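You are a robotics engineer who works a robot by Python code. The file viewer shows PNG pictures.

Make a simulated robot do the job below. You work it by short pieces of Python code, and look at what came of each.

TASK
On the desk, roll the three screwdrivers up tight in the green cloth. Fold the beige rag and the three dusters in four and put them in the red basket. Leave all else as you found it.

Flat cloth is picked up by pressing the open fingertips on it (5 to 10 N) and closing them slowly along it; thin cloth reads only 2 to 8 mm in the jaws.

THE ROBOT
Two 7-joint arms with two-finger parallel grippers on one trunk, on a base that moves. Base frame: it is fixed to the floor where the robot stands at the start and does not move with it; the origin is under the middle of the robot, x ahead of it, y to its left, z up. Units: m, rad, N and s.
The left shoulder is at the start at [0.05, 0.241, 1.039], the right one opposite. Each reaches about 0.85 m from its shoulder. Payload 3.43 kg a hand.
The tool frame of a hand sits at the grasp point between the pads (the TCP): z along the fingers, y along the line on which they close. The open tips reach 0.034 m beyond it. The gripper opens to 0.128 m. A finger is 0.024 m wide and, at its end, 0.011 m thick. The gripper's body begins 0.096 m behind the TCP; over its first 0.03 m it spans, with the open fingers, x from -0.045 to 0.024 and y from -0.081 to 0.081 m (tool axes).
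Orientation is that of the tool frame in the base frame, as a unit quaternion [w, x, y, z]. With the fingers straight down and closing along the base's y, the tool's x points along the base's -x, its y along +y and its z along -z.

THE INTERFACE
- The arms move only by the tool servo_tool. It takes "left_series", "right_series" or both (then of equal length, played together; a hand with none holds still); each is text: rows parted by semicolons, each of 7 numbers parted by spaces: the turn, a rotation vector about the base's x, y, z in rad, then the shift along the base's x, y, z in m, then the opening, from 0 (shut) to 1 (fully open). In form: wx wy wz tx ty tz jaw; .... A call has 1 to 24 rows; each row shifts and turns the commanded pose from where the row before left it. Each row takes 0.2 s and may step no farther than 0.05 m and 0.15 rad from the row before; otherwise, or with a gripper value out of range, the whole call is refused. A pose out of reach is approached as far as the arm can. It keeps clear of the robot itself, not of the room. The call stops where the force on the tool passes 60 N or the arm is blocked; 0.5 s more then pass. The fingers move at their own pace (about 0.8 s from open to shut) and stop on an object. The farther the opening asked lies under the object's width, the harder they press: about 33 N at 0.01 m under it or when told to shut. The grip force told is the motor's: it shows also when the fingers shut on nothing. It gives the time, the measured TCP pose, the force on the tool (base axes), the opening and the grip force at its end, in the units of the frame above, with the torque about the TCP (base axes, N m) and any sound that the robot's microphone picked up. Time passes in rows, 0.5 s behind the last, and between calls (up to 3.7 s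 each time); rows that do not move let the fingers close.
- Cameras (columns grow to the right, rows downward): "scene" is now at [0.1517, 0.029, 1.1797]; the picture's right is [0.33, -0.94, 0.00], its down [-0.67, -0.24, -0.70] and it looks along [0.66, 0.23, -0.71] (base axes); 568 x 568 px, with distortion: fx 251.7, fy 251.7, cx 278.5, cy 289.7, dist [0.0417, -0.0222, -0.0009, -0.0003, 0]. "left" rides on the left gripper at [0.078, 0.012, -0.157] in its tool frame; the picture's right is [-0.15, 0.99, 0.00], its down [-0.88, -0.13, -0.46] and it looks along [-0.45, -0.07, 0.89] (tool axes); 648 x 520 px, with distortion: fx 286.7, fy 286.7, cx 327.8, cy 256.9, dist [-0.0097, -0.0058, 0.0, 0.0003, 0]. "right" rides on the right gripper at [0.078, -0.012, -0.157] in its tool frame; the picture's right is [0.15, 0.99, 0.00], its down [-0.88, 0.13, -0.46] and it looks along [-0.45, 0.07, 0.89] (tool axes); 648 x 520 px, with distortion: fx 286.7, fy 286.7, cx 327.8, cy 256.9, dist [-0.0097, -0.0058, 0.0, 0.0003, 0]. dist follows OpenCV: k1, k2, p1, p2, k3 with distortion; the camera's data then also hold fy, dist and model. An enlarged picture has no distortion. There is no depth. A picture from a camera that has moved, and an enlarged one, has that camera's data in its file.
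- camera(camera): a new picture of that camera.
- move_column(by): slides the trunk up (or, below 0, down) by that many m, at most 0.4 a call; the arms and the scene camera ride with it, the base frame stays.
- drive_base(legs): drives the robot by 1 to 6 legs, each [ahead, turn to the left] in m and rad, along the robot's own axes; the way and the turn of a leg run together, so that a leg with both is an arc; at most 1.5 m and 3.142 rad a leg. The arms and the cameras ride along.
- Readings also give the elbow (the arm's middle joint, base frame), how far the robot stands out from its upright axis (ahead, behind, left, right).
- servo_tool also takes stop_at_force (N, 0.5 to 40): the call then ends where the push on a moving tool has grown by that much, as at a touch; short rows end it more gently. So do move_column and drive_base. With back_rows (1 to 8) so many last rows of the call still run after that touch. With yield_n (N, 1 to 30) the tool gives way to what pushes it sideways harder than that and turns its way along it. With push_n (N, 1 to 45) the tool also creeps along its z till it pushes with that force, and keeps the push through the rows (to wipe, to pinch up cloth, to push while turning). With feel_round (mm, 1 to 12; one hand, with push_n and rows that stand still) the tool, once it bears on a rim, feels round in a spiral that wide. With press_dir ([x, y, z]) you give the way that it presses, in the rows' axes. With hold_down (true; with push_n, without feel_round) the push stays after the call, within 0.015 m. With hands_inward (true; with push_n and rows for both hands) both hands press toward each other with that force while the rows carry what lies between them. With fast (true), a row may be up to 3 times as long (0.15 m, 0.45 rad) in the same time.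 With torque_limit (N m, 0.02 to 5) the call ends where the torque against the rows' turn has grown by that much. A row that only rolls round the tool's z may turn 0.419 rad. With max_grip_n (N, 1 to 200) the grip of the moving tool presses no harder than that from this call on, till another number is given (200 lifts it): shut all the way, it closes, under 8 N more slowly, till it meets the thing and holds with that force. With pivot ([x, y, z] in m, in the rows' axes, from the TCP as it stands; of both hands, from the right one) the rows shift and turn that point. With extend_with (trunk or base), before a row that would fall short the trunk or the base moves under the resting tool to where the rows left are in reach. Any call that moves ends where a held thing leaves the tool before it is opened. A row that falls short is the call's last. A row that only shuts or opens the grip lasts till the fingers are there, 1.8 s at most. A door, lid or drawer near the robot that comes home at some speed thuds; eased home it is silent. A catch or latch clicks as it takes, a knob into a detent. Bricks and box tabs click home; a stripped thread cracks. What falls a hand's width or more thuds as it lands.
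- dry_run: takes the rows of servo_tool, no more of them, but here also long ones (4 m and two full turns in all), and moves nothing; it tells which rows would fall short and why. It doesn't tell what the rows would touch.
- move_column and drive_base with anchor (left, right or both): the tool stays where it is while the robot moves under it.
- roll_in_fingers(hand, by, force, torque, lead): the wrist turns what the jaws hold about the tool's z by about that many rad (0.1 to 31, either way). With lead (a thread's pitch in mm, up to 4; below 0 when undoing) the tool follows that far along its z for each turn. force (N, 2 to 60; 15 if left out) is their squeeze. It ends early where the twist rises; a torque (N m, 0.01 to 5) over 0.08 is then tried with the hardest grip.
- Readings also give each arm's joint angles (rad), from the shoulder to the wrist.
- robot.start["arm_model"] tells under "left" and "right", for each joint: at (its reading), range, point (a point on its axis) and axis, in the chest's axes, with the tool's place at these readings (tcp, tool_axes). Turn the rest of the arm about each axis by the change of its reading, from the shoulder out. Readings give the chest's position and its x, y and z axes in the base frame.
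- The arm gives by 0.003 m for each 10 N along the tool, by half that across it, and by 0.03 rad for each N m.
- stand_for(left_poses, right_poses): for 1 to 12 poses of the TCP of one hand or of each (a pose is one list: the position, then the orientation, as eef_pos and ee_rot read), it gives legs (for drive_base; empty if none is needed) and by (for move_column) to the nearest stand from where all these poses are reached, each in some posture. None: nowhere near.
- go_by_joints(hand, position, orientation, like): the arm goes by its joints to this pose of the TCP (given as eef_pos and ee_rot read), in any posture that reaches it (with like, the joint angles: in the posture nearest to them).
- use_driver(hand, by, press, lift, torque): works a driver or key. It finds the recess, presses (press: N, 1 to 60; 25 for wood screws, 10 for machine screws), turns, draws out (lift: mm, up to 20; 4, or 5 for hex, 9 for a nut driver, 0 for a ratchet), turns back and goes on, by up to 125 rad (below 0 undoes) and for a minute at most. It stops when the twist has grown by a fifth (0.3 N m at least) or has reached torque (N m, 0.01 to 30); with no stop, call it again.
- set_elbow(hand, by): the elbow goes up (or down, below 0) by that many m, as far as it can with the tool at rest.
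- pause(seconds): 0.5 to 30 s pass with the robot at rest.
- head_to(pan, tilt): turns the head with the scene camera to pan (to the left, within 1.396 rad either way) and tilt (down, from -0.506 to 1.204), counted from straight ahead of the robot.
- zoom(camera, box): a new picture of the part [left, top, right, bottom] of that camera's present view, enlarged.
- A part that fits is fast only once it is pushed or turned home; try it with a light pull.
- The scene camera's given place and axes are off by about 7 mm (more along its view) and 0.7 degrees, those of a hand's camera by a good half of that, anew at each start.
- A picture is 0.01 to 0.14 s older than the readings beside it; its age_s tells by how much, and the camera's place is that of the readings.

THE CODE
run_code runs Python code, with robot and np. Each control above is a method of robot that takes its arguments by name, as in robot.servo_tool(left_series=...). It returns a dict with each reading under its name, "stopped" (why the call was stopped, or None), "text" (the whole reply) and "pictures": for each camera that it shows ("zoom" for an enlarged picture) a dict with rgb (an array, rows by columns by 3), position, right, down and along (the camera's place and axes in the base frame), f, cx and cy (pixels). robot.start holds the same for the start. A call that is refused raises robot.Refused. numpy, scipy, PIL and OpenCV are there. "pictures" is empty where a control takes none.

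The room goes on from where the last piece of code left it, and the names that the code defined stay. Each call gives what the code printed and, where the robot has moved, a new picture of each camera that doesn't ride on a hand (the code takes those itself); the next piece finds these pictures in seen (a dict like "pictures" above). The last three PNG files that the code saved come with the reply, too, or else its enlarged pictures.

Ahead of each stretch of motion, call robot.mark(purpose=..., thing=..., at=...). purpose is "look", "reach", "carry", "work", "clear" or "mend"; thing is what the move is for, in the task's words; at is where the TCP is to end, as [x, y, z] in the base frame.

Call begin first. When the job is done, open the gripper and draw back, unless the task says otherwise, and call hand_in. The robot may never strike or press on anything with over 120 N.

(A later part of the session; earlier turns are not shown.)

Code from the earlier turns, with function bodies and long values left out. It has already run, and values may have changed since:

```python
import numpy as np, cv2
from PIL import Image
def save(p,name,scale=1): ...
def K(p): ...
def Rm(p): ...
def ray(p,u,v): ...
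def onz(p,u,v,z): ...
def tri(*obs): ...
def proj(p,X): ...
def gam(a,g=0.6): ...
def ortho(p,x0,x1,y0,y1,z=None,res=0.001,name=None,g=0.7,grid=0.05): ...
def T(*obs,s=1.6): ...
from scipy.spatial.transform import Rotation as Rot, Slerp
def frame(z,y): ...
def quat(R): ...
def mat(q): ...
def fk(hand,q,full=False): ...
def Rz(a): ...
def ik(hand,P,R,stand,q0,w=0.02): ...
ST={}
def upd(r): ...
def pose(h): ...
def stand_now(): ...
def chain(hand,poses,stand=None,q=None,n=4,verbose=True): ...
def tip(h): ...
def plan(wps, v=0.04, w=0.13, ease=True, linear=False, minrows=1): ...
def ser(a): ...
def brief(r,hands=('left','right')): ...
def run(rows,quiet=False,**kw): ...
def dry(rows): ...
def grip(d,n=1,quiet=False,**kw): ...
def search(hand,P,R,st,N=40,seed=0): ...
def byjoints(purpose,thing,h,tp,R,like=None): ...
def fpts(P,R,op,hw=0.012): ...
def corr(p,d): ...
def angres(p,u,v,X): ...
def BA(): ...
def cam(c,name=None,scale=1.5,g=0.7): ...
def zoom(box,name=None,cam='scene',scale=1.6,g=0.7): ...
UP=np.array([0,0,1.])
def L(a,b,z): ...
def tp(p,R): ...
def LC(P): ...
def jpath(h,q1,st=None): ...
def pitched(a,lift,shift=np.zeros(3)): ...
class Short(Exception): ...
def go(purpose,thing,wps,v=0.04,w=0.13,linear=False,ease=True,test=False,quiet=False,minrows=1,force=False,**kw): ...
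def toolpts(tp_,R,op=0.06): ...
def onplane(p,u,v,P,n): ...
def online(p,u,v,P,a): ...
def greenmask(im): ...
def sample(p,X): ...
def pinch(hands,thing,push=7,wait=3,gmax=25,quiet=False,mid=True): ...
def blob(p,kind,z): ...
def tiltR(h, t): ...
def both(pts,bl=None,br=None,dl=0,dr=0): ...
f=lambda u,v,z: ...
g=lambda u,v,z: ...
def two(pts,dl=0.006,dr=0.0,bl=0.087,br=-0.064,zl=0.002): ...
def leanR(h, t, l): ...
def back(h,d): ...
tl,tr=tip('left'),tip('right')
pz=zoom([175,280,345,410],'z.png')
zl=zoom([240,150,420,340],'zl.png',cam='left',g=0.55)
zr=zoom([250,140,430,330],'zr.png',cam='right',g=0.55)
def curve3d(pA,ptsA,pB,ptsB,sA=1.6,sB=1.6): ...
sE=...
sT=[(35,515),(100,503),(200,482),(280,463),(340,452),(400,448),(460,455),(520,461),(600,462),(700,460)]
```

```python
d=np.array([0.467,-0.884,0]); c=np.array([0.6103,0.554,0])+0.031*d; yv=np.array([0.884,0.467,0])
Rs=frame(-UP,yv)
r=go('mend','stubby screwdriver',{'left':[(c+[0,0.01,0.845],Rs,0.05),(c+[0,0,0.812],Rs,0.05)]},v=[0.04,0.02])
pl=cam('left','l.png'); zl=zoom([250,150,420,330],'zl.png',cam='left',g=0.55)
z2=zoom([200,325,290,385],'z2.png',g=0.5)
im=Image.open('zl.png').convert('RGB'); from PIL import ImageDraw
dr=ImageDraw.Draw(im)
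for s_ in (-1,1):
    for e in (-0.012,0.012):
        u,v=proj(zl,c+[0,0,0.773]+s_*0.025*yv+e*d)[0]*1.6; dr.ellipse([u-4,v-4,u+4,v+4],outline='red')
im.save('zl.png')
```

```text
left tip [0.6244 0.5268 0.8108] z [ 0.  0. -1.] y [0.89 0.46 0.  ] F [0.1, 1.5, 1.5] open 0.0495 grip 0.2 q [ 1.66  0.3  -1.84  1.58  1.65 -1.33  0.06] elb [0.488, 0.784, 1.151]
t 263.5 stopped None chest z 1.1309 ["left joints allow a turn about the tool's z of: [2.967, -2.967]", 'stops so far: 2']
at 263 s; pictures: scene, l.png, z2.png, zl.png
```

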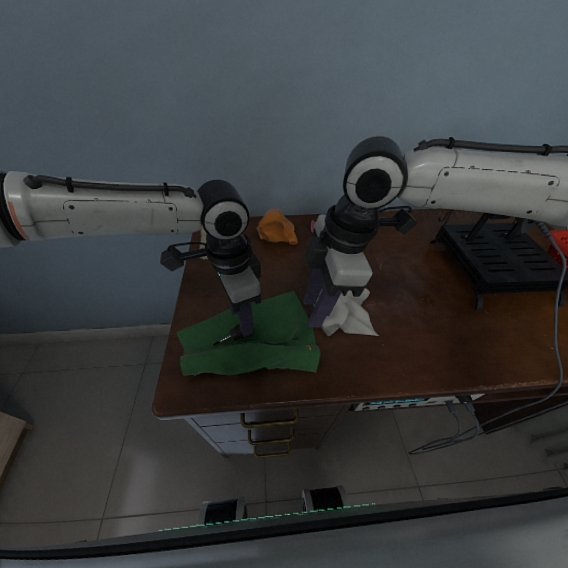

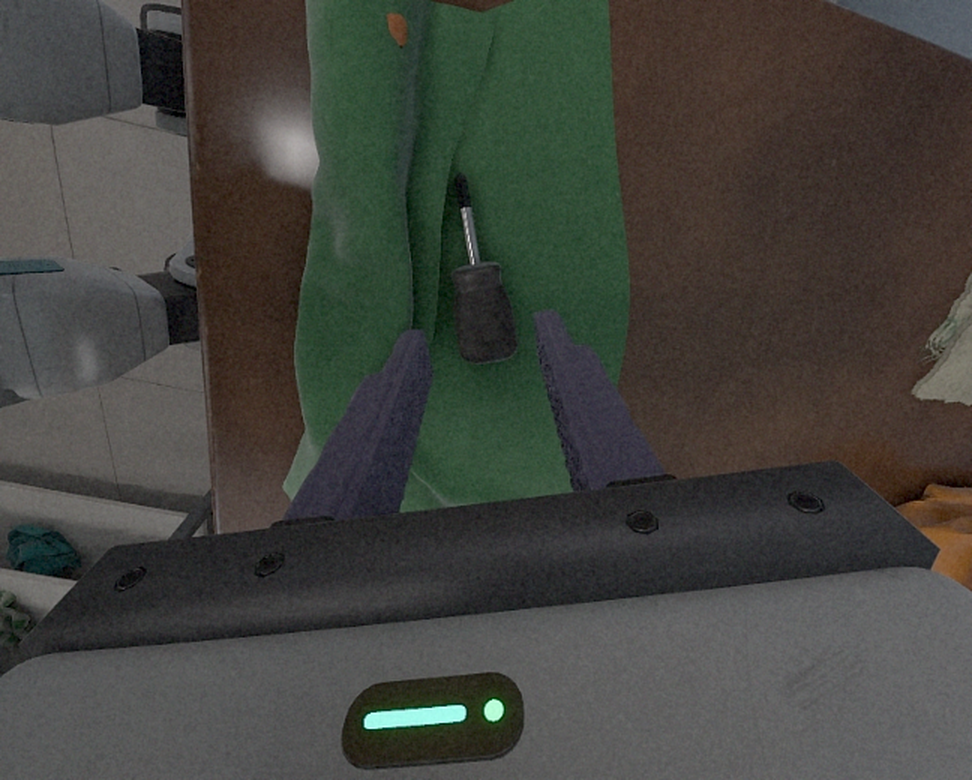

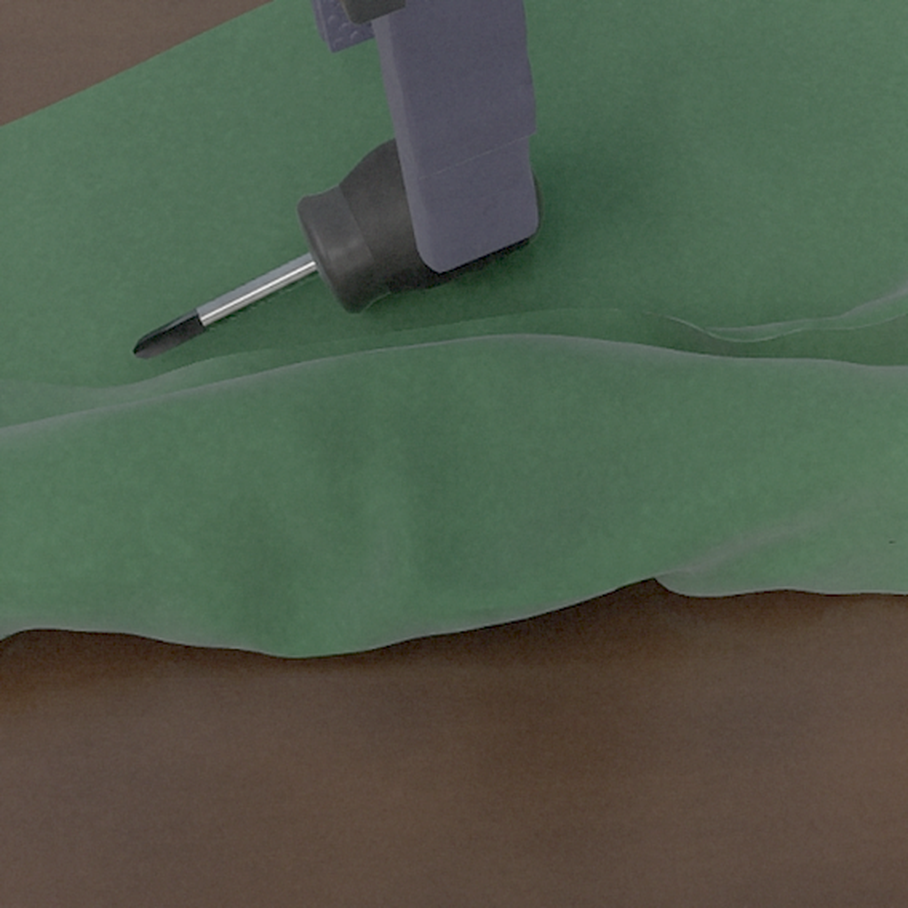

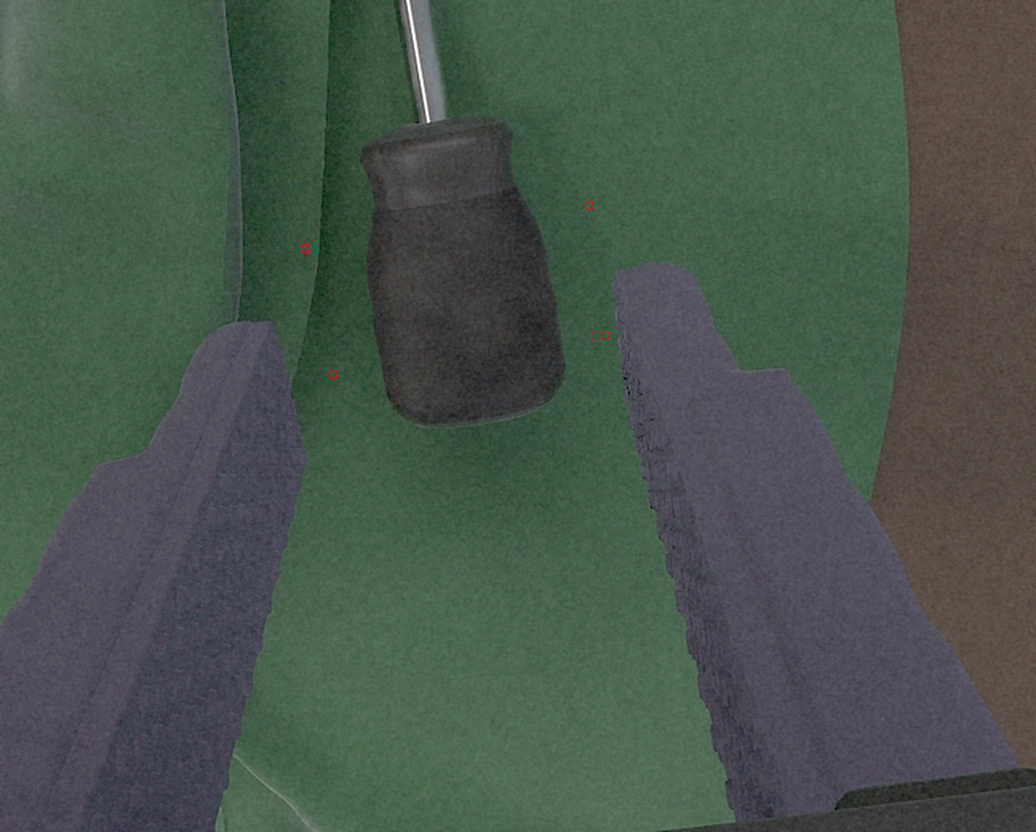

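```python
c2=c+0.0015*yv
go('mend','stubby screwdriver',{'left':[(c2+[0,0,0.79],None,0.047),(c2+[0,0,0.7735],None,0.047)]},v=0.012,quiet=True)
r=grip({'left':0},max_grip_n=15)
Rs2=frame(-UP,Rz(0.25)@np.array([1,0,0.]))
e=np.array([0.682,0.505,0])
if 0.03<ST['left_opening']<0.04:
    go('mend','stubby screwdriver',{'left':[(c2+[0.006,0,0.79],None,None),(e+[-0.008,0,0.79],Rs2,None),(e+[0,0,0.7745],Rs2,None)]},v=[0.015,0.025,0.012])
    grip({'left':0.05},quiet=True)
    go('mend','green cloth',{'left':[(e+[0,0,0.815],None,None),(np.array([0.625,0.655,0.815]),frame(-UP,Rz(0.42)@np.array([1,0,0.])),0.032)]},v=[0.025,0.04])
pl=cam('left','l.png'); pz=zoom([175,280,345,410],'z.png')
```

```text
left tip [0.6261 0.5278 0.7736] z [ 0.  0. -1.] y [0.89 0.46 0.  ] F [-1.3, 1.2, 0.5] open 0.0316 grip 13.1 q [ 1.59  0.28 -1.88  1.55  1.59 -1.28  0.06] elb [0.49, 0.78, 1.132]
t 266.4 stopped None chest z 1.1319 ["left joints allow a turn about the tool's z of: [2.967, -2.967]", 'stops so far: 2']
left tip [0.6822 0.5043 0.7749] z [ 0. -0. -1.] y [ 0.97  0.25 -0.  ] F [0.3, 0.2, 0.2] open 0.0316 grip 12.7 q [ 1.57  0.13 -1.85  1.23  1.66 -1.3  -0.34] elb [0.502, 0.733, 1.122]
t 268.2 stopped None chest z 1.1289 ["left joints allow a turn about the tool's z of: [2.618, -3.316]", 'stops so far: 2']
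left tip [0.625  0.6555 0.8146] z [ 0. -0. -1.] y [0.91 0.41 0.  ] F [-0.2, 0.5, -0.6] open 0.0321 grip 0.1 q [ 1.68  0.65 -1.86  1.71  1.63 -1.34 -0.23] elb [0.433, 0.877, 1.153]
t 271.0 stopped None chest z 1.1302 ["left joints allow a turn about the tool's z of: [2.618, -3.142]", 'stops so far: 2']
at 271 s; pictures: scene, l.png, z.png
```

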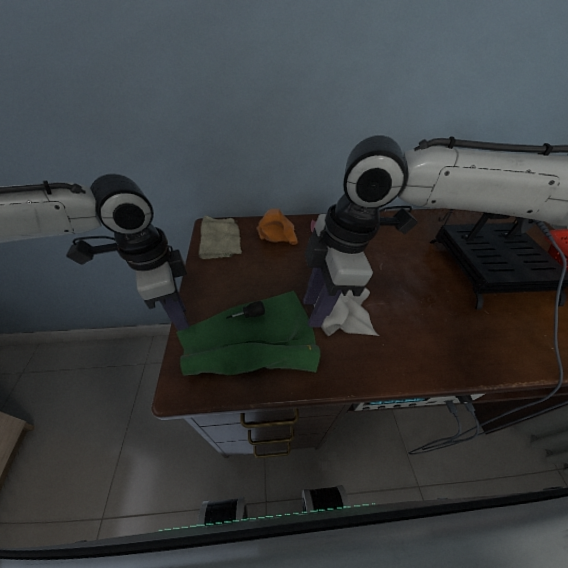

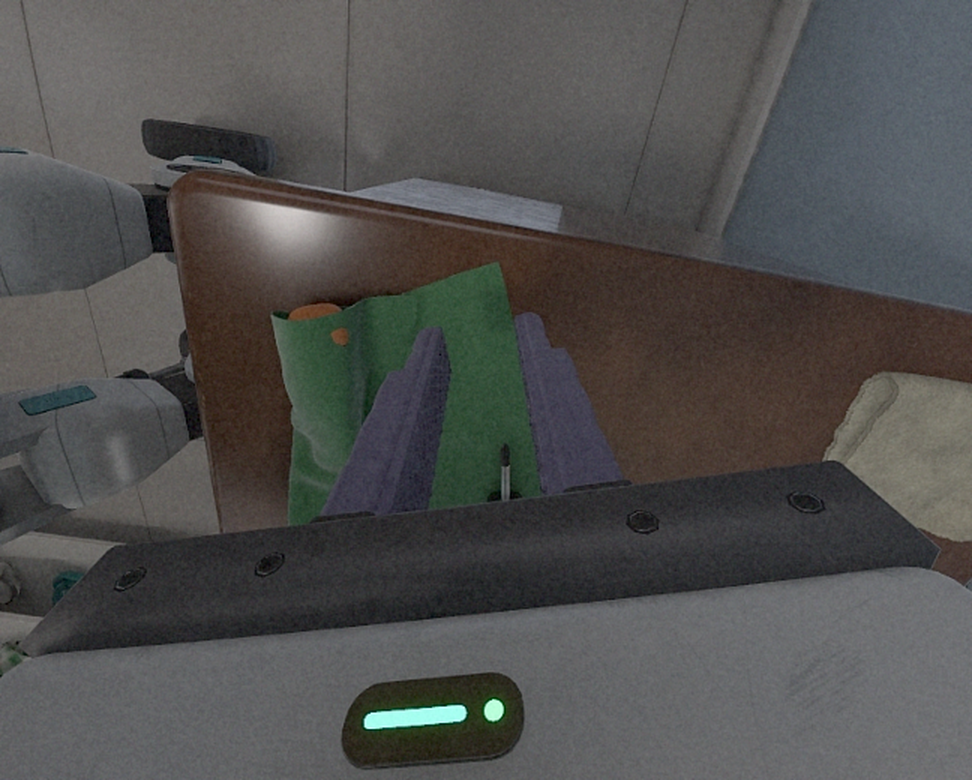

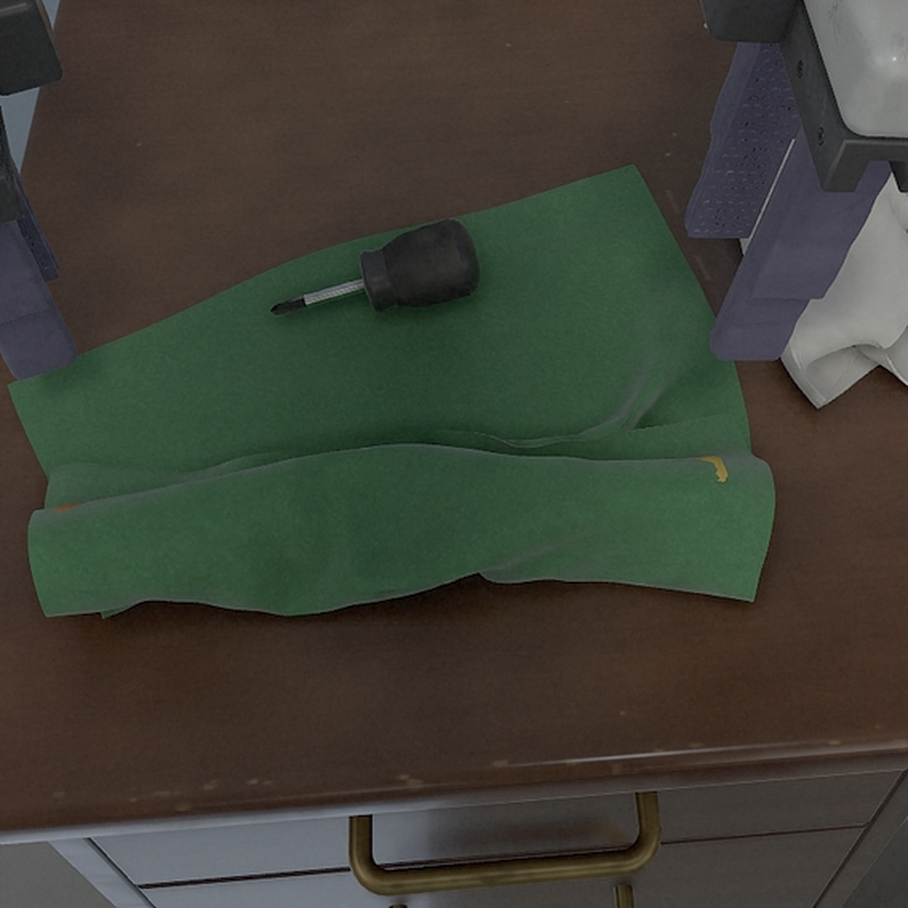

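```python
t=0.55; yt=np.array([np.cos(t),0,-np.sin(t)]); Rr=frame([-np.sin(t),0,-np.cos(t)],-yt)
def ctr(x,z,o,y=0.483): return np.array([x,y,z])-o/2*yt
Rl=frame(-UP,[0.85,0.53,0]); pc=np.array([0.6295,0.631,0])
r=go('mend','green cloth',{'left':[(pc+[0,0.006,0.795],Rl,0.031),(pc+[0,0,0.775],Rl,0.031),(pc+[0,0,0.765],Rl,0.031)],
   'right':[(ctr(0.618,0.81,0.06,0.47),Rr,0.06),(ctr(0.616,0.783,0.06),Rr,0.06),(ctr(0.613,0.7695,0.06),Rr,0.06)]},v=[0.035,0.02,0.008])
pz=zoom([200,310,300,390],'z.png',g=0.55); zr=zoom([250,150,420,300],'zr.png',cam='right',g=0.55); pl=cam('left','l.png')
```

```text
left tip [0.6299 0.6305 0.7654] z [-0.  0. -1.] y [ 0.85  0.53 -0.  ] F [-0.6, 0.8, 1.4] open 0.0321 grip 0.0 q [ 1.59  0.55 -1.9   1.63  1.57 -1.25 -0.05] elb [0.453, 0.853, 1.131]
right tip [0.5882 0.4834 0.784 ] z [-0.52 -0.   -0.85] y [-0.85 -0.01  0.52] F [2.9, -0.8, 0.9] open 0.0605 grip 0.0 q [ 1.38  0.01 -1.65  0.87  1.93 -1.7  -0.6 ] elb [0.551, 0.249, 1.07]
t 273.2 stopped None chest z 1.1322 ["left joints allow a turn about the tool's z of: [2.967, -2.967]", "right joints allow a turn about the tool's z of: [3.84, -2.443]", 'stops so far: 2']
at 273 s; pictures: scene, z.png, zr.png, l.png
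```

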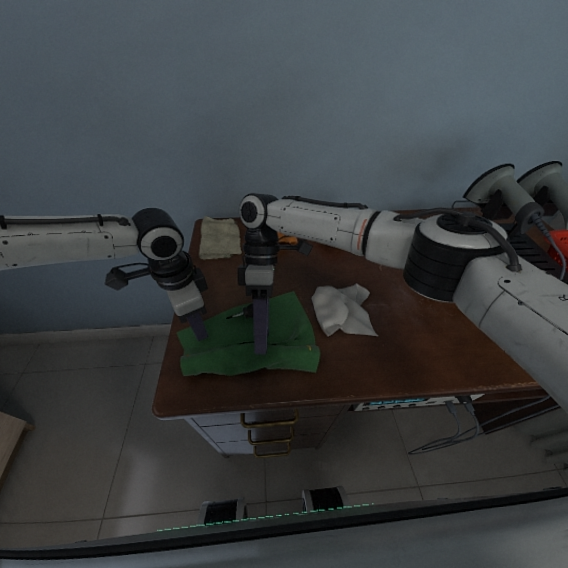

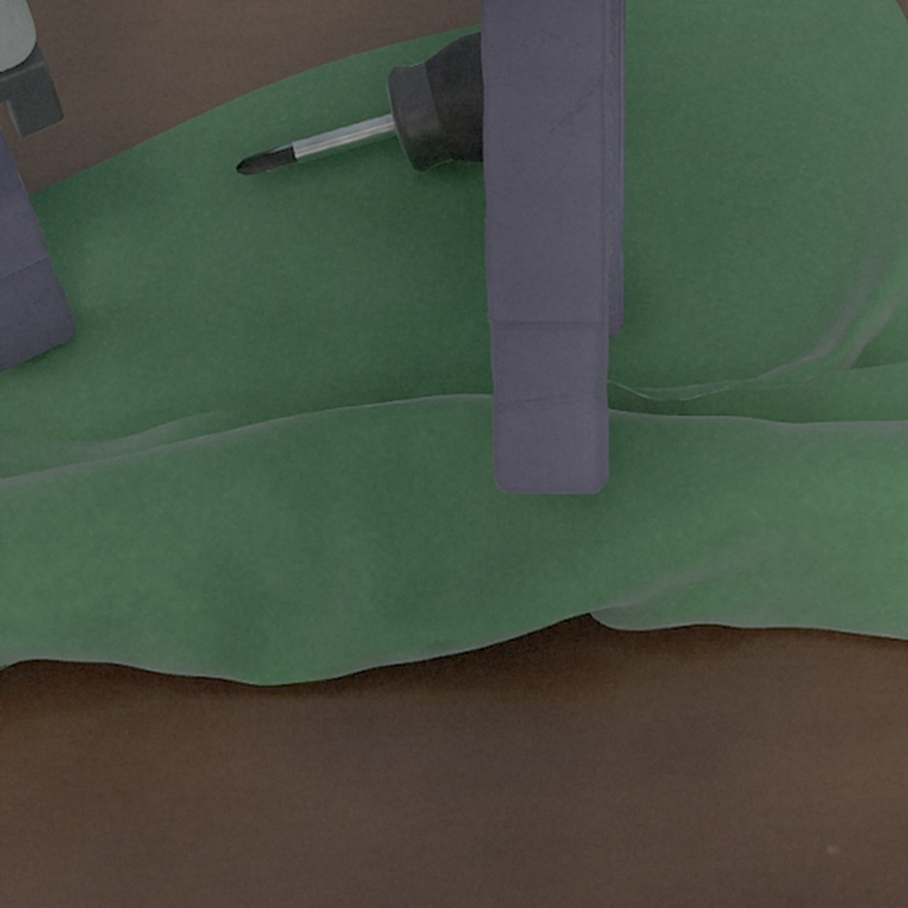

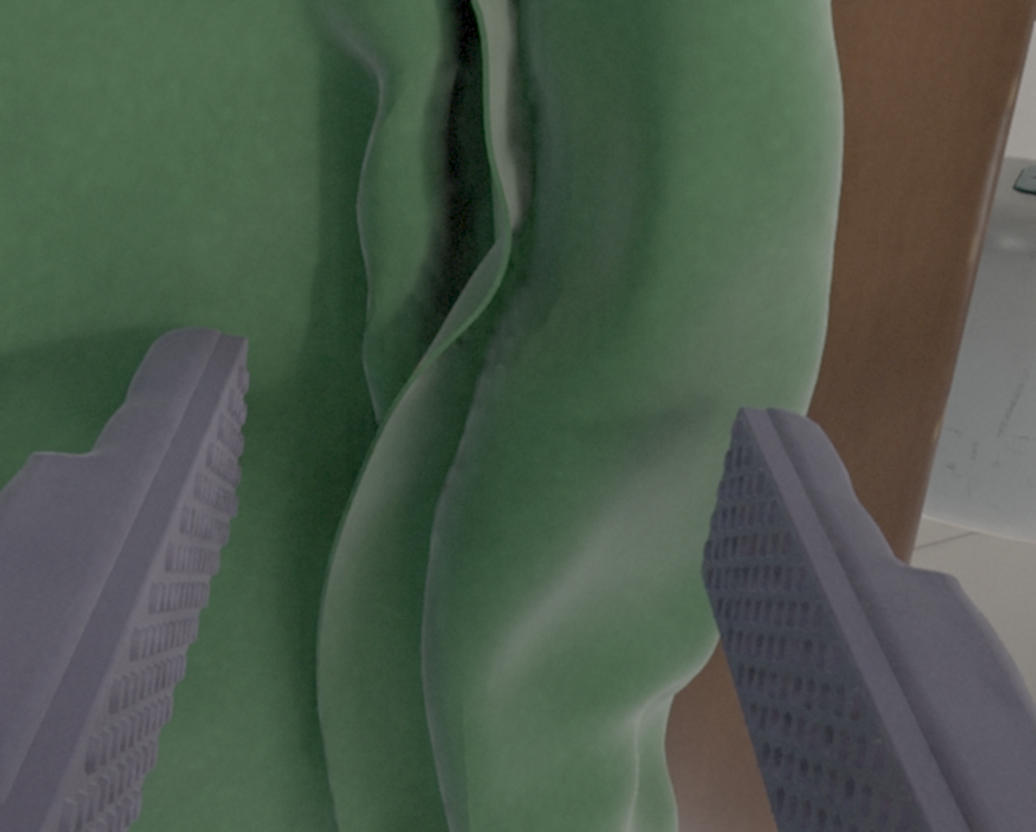

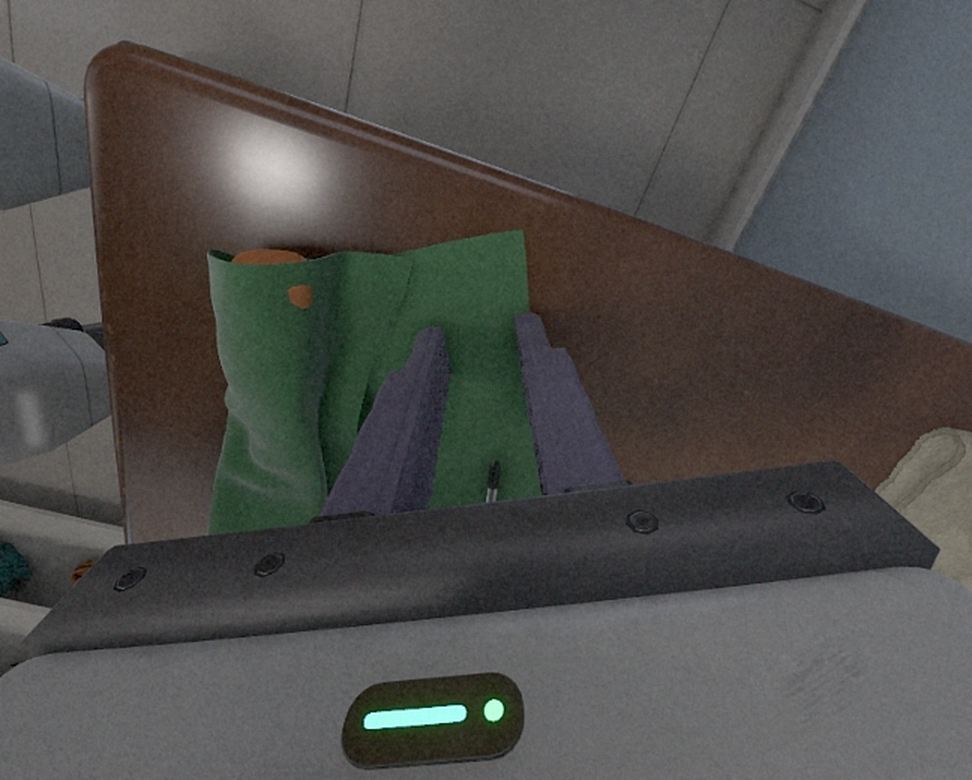

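```python
n_=np.array([0.85,0.53,0]); pc2=pc-0.005*n_
r=go('mend','green cloth',{'left':[(pc2+[0,0,0.7645],None,None),(pc2+[0,0,0.764],None,None),(pc2+[0,0,0.7635],None,None)],
 'right':[(ctr(0.606,0.7697,0.06,0.490),Rr,0.06),(ctr(0.591,0.7697,0.06,0.490),Rr,0.06),(ctr(0.588,0.779,0.06,0.489),Rr,0.06)]},v=0.006)
zr=zoom([250,150,420,300],'zr.png',cam='right',g=0.55)
```

```text
left tip [0.6253 0.6288 0.7634] z [-0.  0. -1.] y [ 0.85  0.53 -0.  ] F [-1.2, 1.3, -0.2] open 0.0321 grip 0.0 q [ 1.59  0.56 -1.9   1.66  1.56 -1.25 -0.03] elb [0.452, 0.855, 1.129]
right tip [0.5622 0.4889 0.7952] z [-0.52  0.   -0.85] y [-0.85  0.    0.52] F [1.6, -0.5, -1.5] open 0.0605 grip 0.1 q [ 1.41  0.07 -1.66  1.05  1.97 -1.65 -0.48] elb [0.555, 0.232, 1.077]
t 275.1 stopped None chest z 1.1299 ["left joints allow a turn about the tool's z of: [2.967, -2.967]", "right joints allow a turn about the tool's z of: [3.84, -2.443]", 'stops so far: 2']
at 275 s; pictures: scene, zr.png
```

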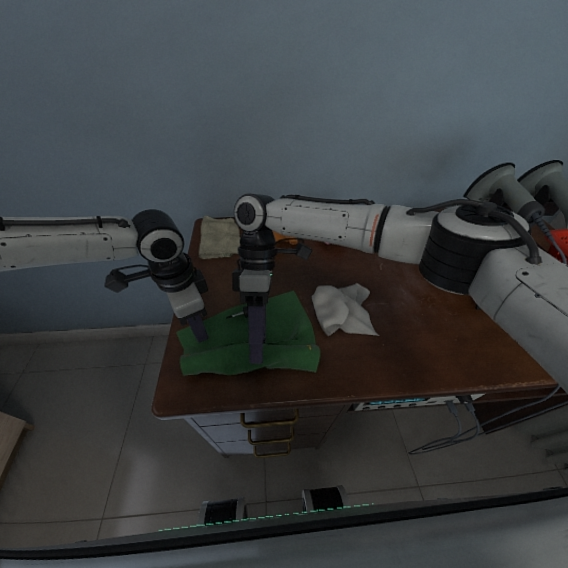

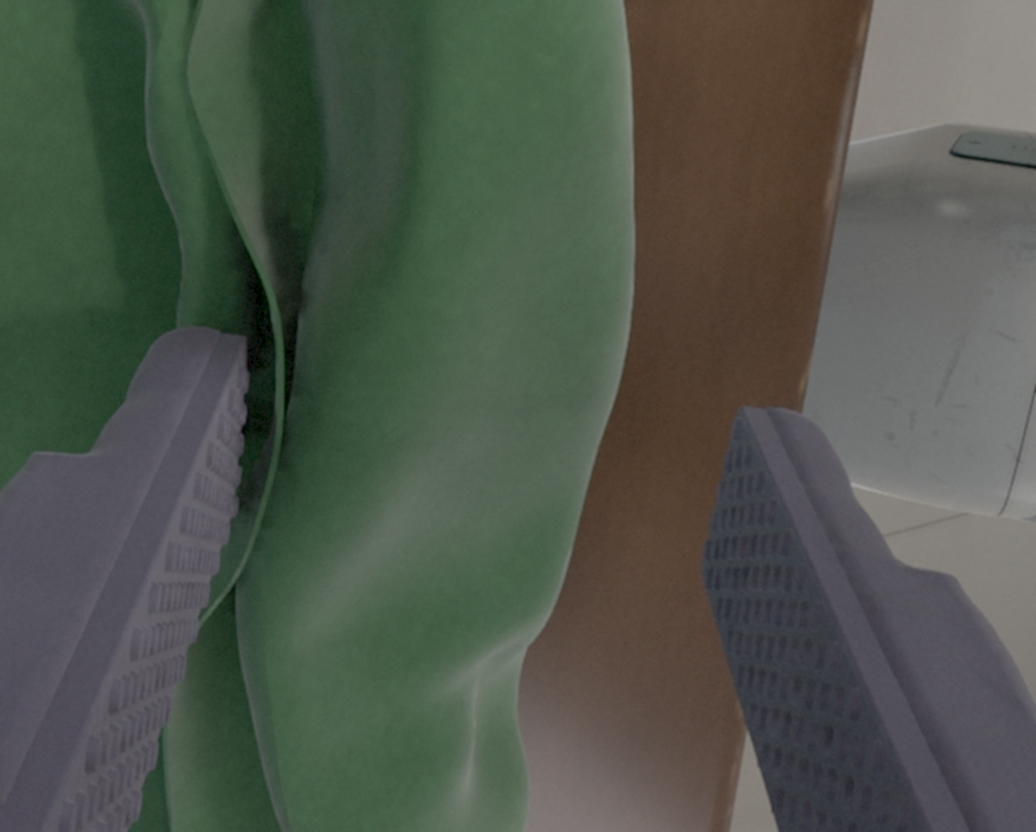

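```python
r=go('mend','green cloth',{'right':[(ctr(0.585,0.782,0.03,0.489),None,0.028),(ctr(0.582,0.785,0.0,0.489),None,0.0),(None,None,0)]},v=0.007,ease=False,max_grip_n=20)
r=pinch(['left'],'green cloth',push=7,wait=2,gmax=7.5)
zr=zoom([250,150,420,300],'zr.png',cam='right',g=0.55); pl=cam('left','l.png')
```

```text
right tip [0.5821 0.4888 0.785 ] z [-0.52  0.   -0.85] y [-0.85  0.    0.52] F [1.5, -1.3, -0.7] open 0.0372 grip 0.1 q [ 1.39  0.02 -1.66  0.92  1.95 -1.68 -0.56] elb [0.553, 0.247, 1.072]
t 276.4 stopped None chest z 1.1299 ["right joints allow a turn about the tool's z of: [3.665, -2.443]", 'stops so far: 2']
left tip [0.6261 0.6281 0.7614] z [ 0.  0. -1.] y [0.85 0.53 0.  ] F [0.5, 1.1, 5.1] open 0.002 grip 7.1 q [ 1.58  0.55 -1.9   1.65  1.56 -1.25 -0.03] elb [0.452, 0.854, 1.127]
t 279.8 stopped None chest z 1.1299 ["left joints allow a turn about the tool's z of: [2.967, -2.967]", 'stops so far: 2']
at 280 s; pictures: scene, zr.png, l.png
```

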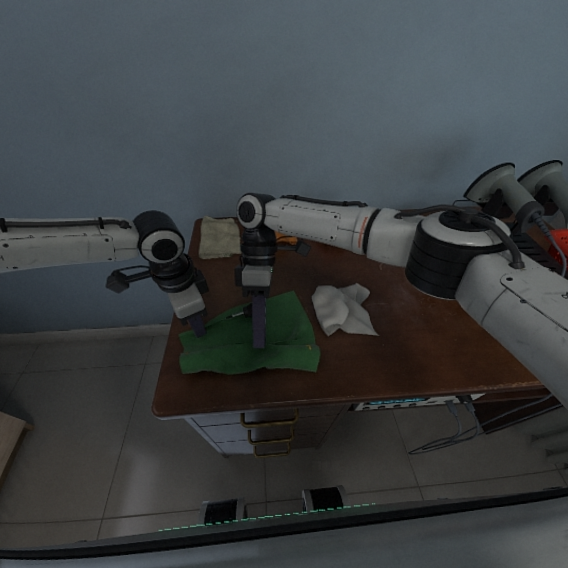

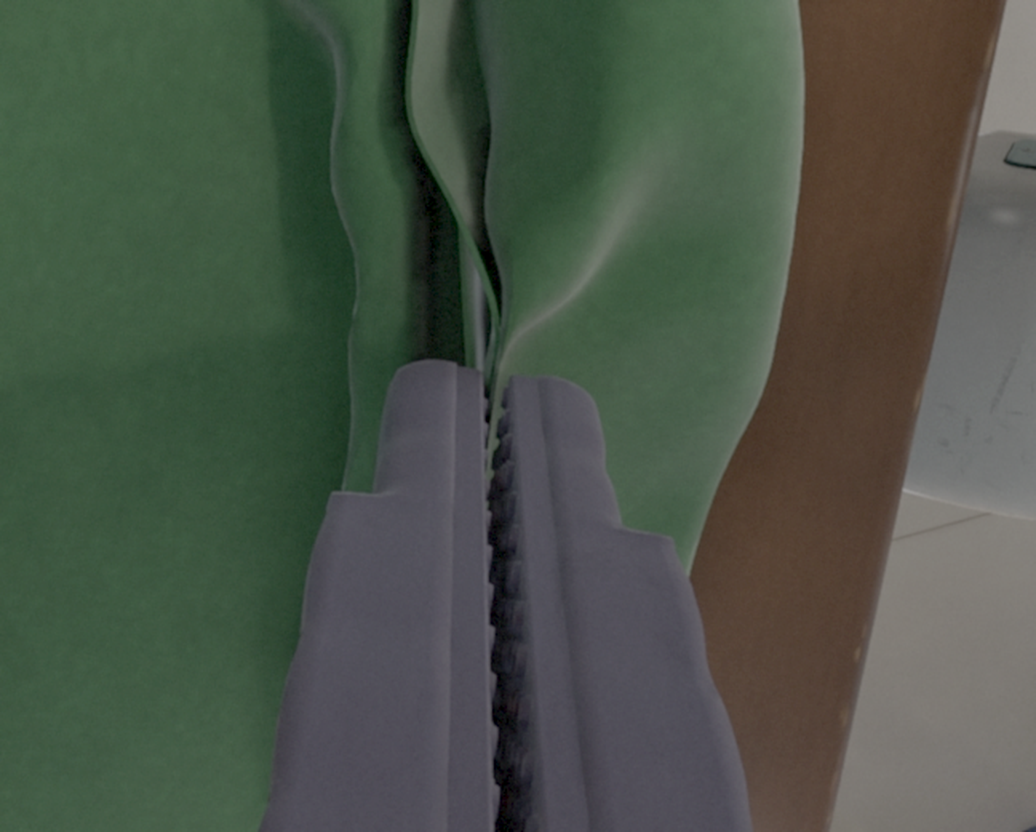

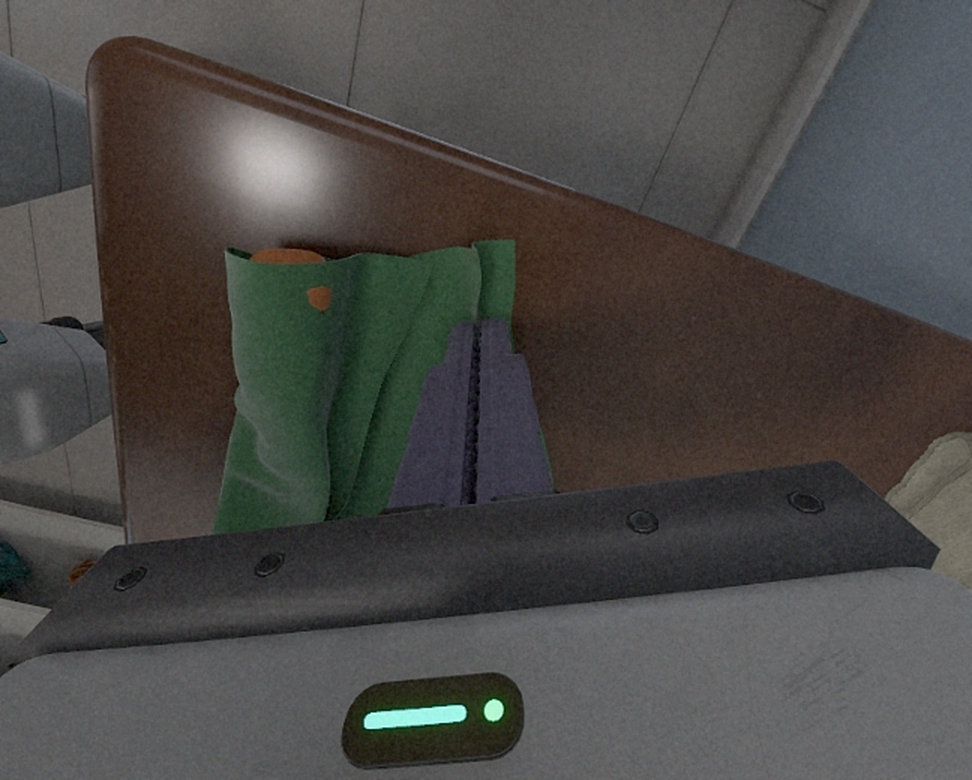

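```python
print(ST['right_opening'],ST['right_gripper_force'])
def RL(yaw,t=0,l=0,h='left'):
    u=Rz(yaw)@np.array([1,0,0.]); R=frame(-UP*np.cos(t)-u*np.sin(t),u if h=='left' else -u)
    return Rot.from_rotvec(u*l*(-1 if h=='left' else 1)).as_matrix()@R
def RR(yaw,t=0,l=0): return RL(yaw,t,l,'right')
r=go('mend','green cloth',{'left':[([0.635,0.629,0.767],RL(0.52),None),([0.675,0.63,0.768],RL(0.4),None),([0.73,0.63,0.768],RL(0.25,-0.05),None)],
 'right':[([0.582,0.489,0.81],RR(0,0.45),None),([0.572,0.49,0.845],RR(0.03,0.2),None),([0.535,0.492,0.835],RR(0.06,-0.1),None)]},v=0.02,max_grip_n=22)
pz=zoom([175,270,345,410],'z.png'); pl=cam('left','l.png'); pr=cam('right','r.png')
```

```text
0.002 20.2
left tip [0.7291 0.6306 0.7643] z [ 0.05  0.02 -1.  ] y [0.97 0.25 0.05] F [-0.6, 0.5, -0.6] open 0.0019 grip 19.8 q [ 1.54  0.35 -1.85  1.17  1.61 -1.26 -0.61] elb [0.483, 0.798, 1.115]
right tip [0.5349 0.4926 0.8343] z [ 0.1  0.  -1. ] y [-0.99 -0.07 -0.1 ] F [2.5, -0.8, -0.2] open 0.002 grip 20.5 q [ 1.69  0.16 -1.77  1.88  1.53 -1.39  0.2 ] elb [0.56, 0.202, 1.163]
t 281.9 stopped None chest z 1.1312 ["left joints allow a turn about the tool's z of: [2.269, -3.665]", "right joints allow a turn about the tool's z of: [2.793, -3.142]", 'stops so far: 2']
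at 282 s; pictures: scene, z.png, l.png, r.png
```

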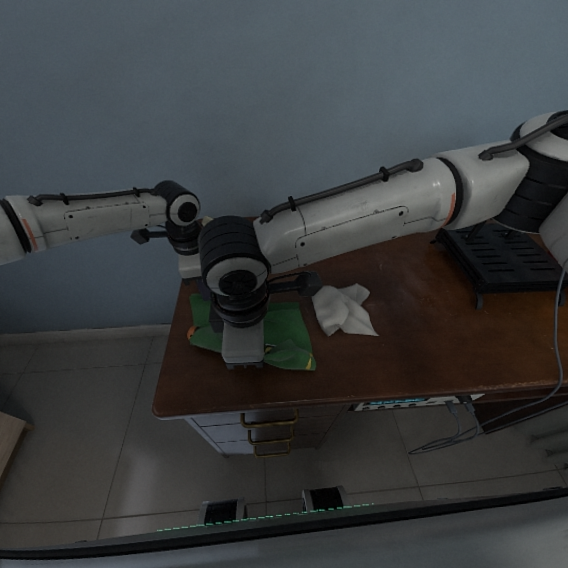

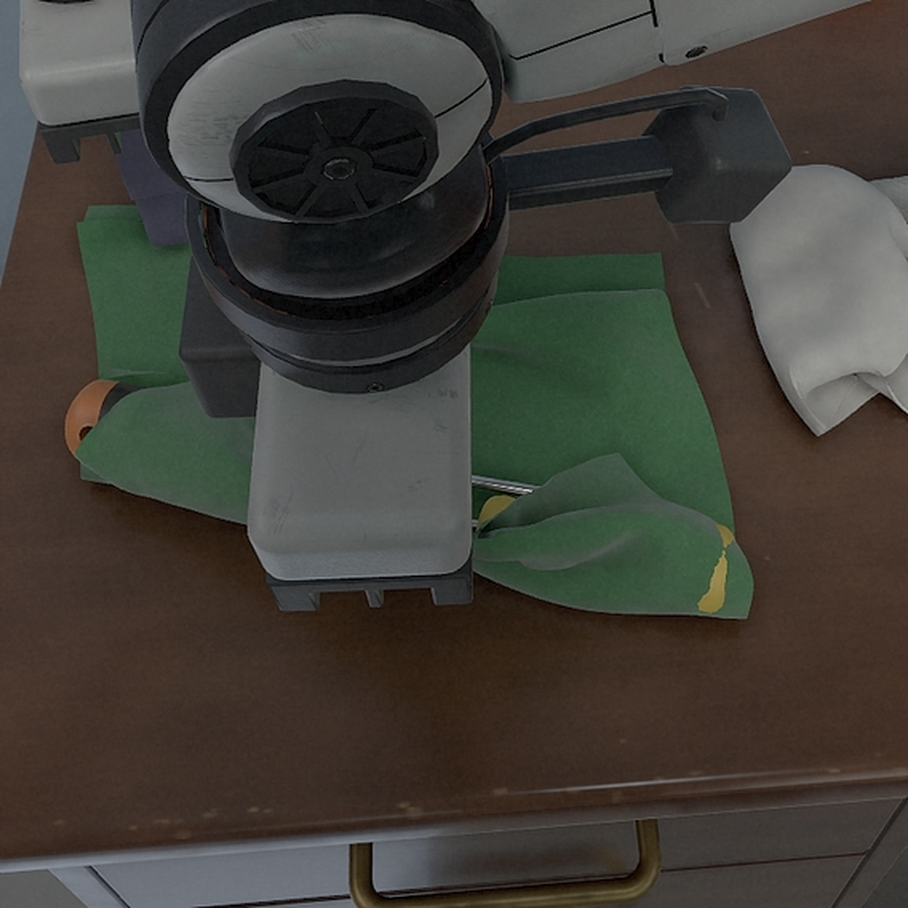

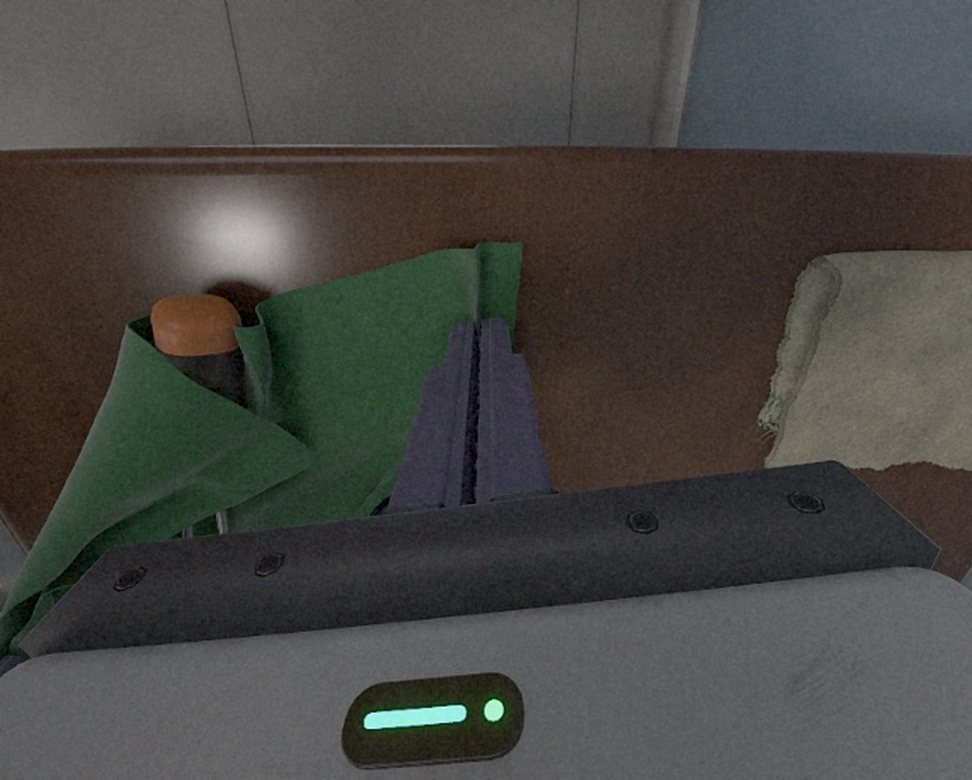

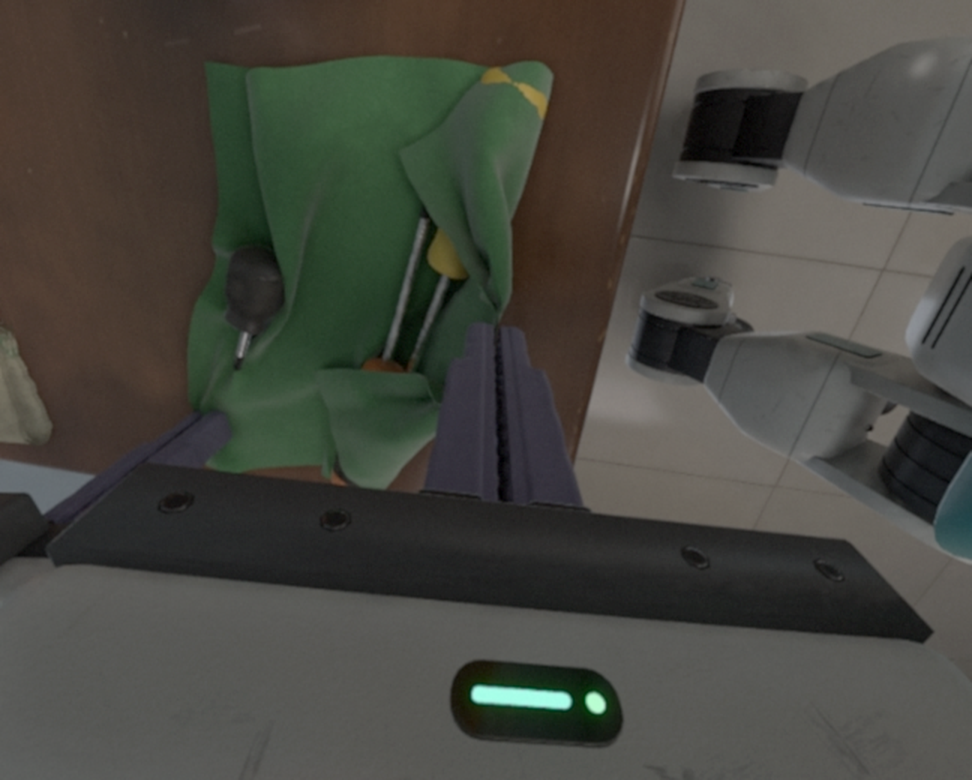

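```python
r=go('mend','green cloth',{'left':[([0.755,0.63,0.769],RL(0.18,-0.12),None),([0.782,0.63,0.768],RL(0.12,-0.2),None)],
 'right':[([0.51,0.49,0.815],RR(0.08,-0.2),None),([0.495,0.489,0.778],RR(0.08,-0.3),None)]},v=0.015)
pz=zoom([175,260,345,410],'z.png'); pl=cam('left','l.png'); pr=cam('right','r.png')
```

```text
left tip [0.779  0.6275 0.7678] z [ 0.18  0.02 -0.98] y [0.98 0.11 0.18] F [-6.3, -1.9, 0.4] open 0.0019 grip 19.3 q [ 1.52  0.3  -1.83  1.07  1.53 -1.18 -0.76] elb [0.488, 0.783, 1.111]
right tip [0.4975 0.4898 0.7789] z [ 0.3   0.03 -0.95] y [-0.95 -0.07 -0.3 ] F [5.2, 0.9, 1.1] open 0.002 grip 20.7 q [ 1.62  0.04 -1.94  2.09  1.16 -1.39  0.61] elb [0.559, 0.239, 1.141]
t 283.8 stopped None chest z 1.1311 ["left joints allow a turn about the tool's z of: [2.269, -3.665]", "right joints allow a turn about the tool's z of: [2.793, -3.665]", 'stops so far: 2']
at 284 s; pictures: scene, z.png, l.png, r.png
```

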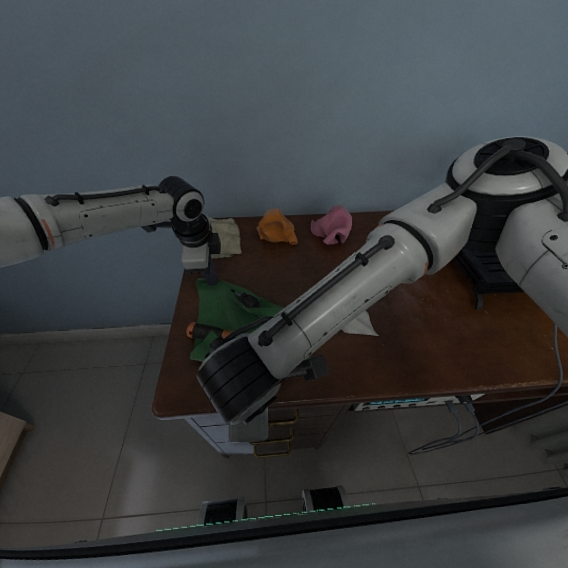

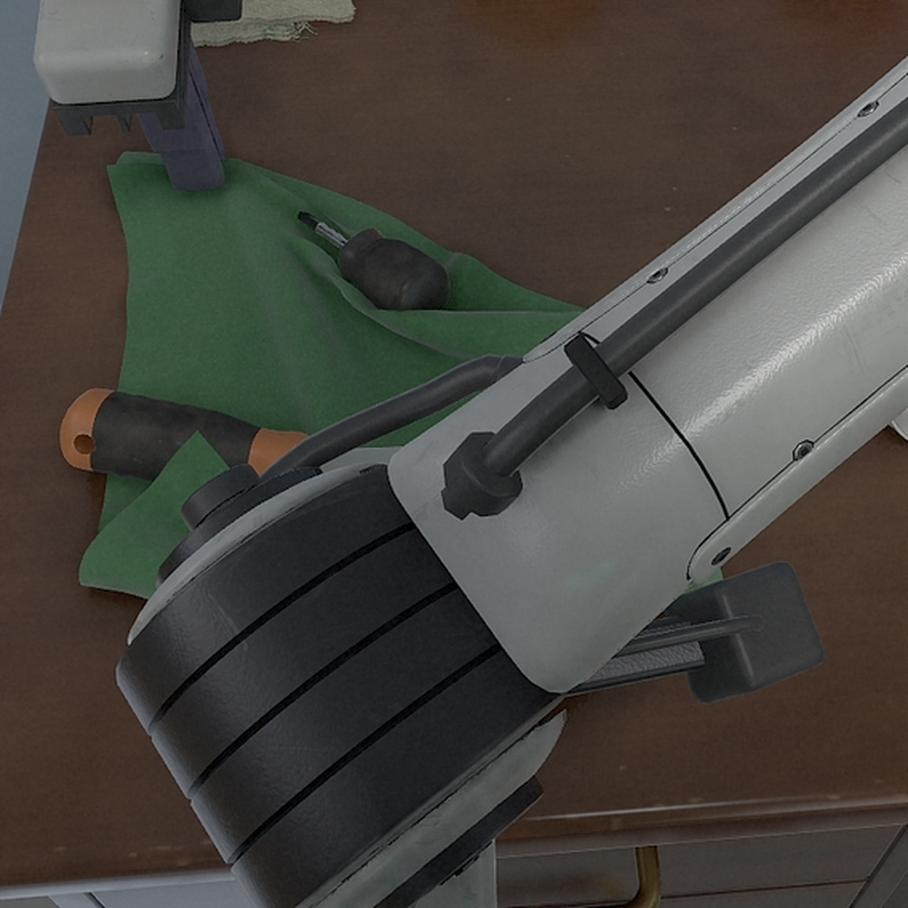

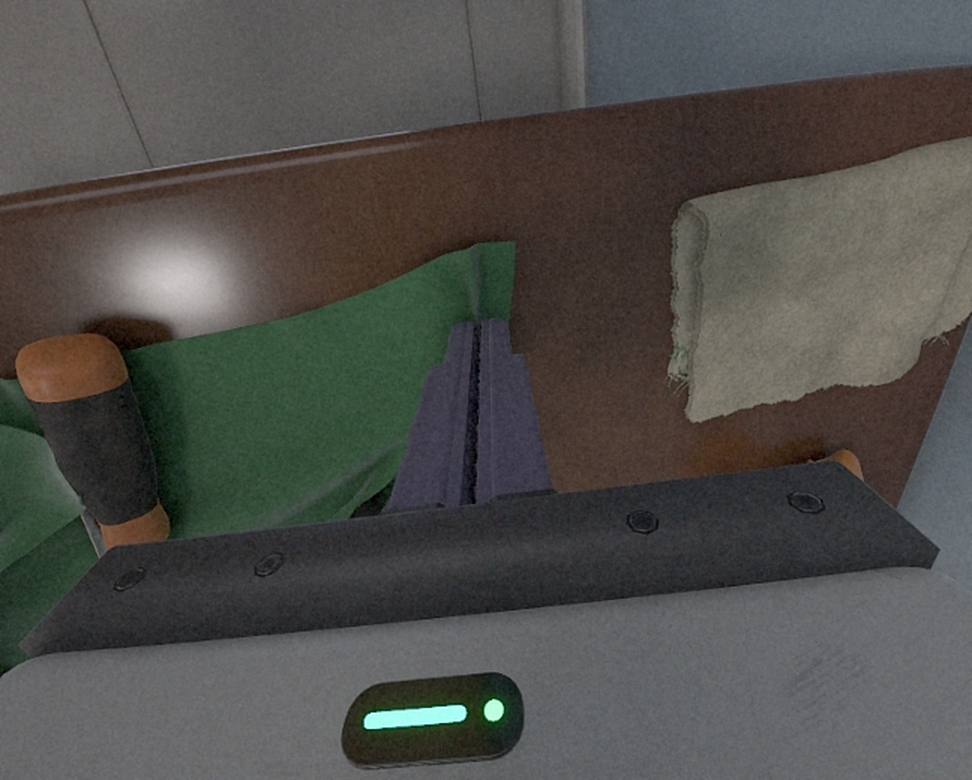

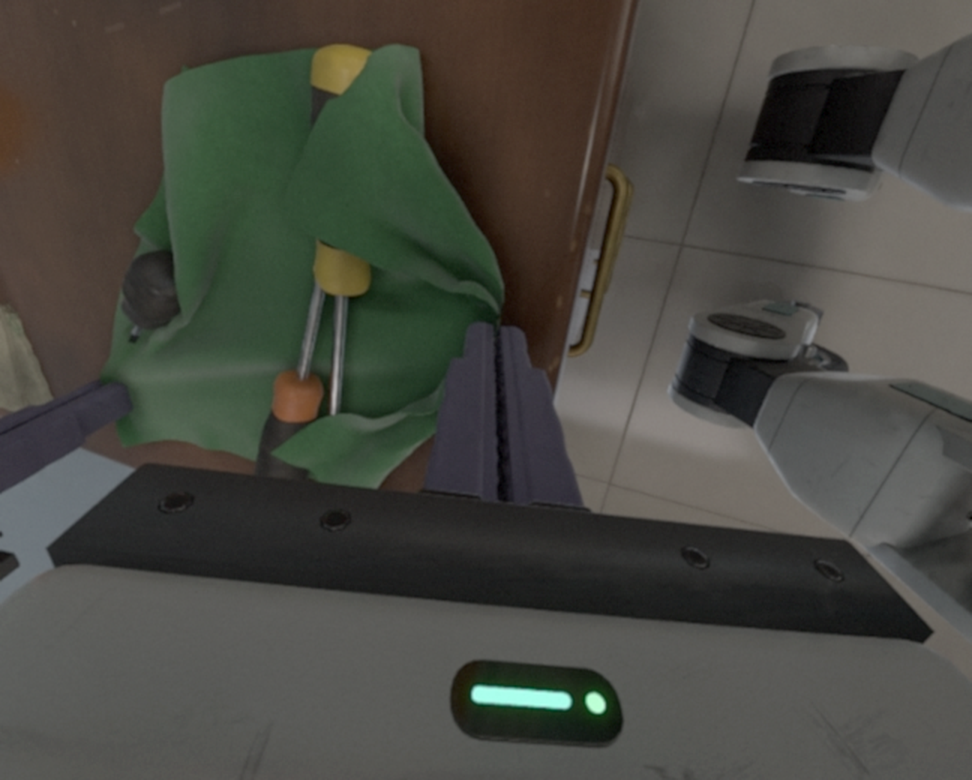

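```python
grip({'left':0.022,'right':0.022},quiet=True)
r=go('mend','green cloth',{'left':[([0.775,0.63,0.80],None,0.03),([0.60,0.63,0.86],RL(0.1,0,0.15),0.04)],
 'right':[([0.492,0.488,0.815],None,0.03),([0.585,0.40,0.86],RR(0.1,0,0.15),0.04)]},v=[0.02,0.04])
pz=zoom([175,270,335,400],'z.png',g=0.6); pl=cam('left','l.png'); pr=cam('right','r.png')
```

```text
left tip [0.6031 0.6343 0.8598] z [ 0.04 -0.14 -0.99] y [0.99 0.12 0.02] F [1.1, 1.6, 0.8] open 0.0408 grip 0.0 q [ 1.7   0.78 -1.74  1.86  1.69 -1.33 -0.5 ] elb [0.406, 0.905, 1.157]
right tip [0.5808 0.3981 0.8599] z [-0.02  0.14 -0.99] y [-0.99 -0.11  0.01] F [0.2, -0.3, -0.2] open 0.0394 grip 0.1 q [ 1.7   0.61 -1.72  1.96  1.68 -1.32 -0.24] elb [0.531, 0.067, 1.16]
t 288.1 stopped None chest z 1.1299 ["left joints allow a turn about the tool's z of: [2.443, -3.491]", "right joints allow a turn about the tool's z of: [3.665, -2.618]", 'stops so far: 2']
at 288 s; pictures: scene, z.png, l.png, r.png
```

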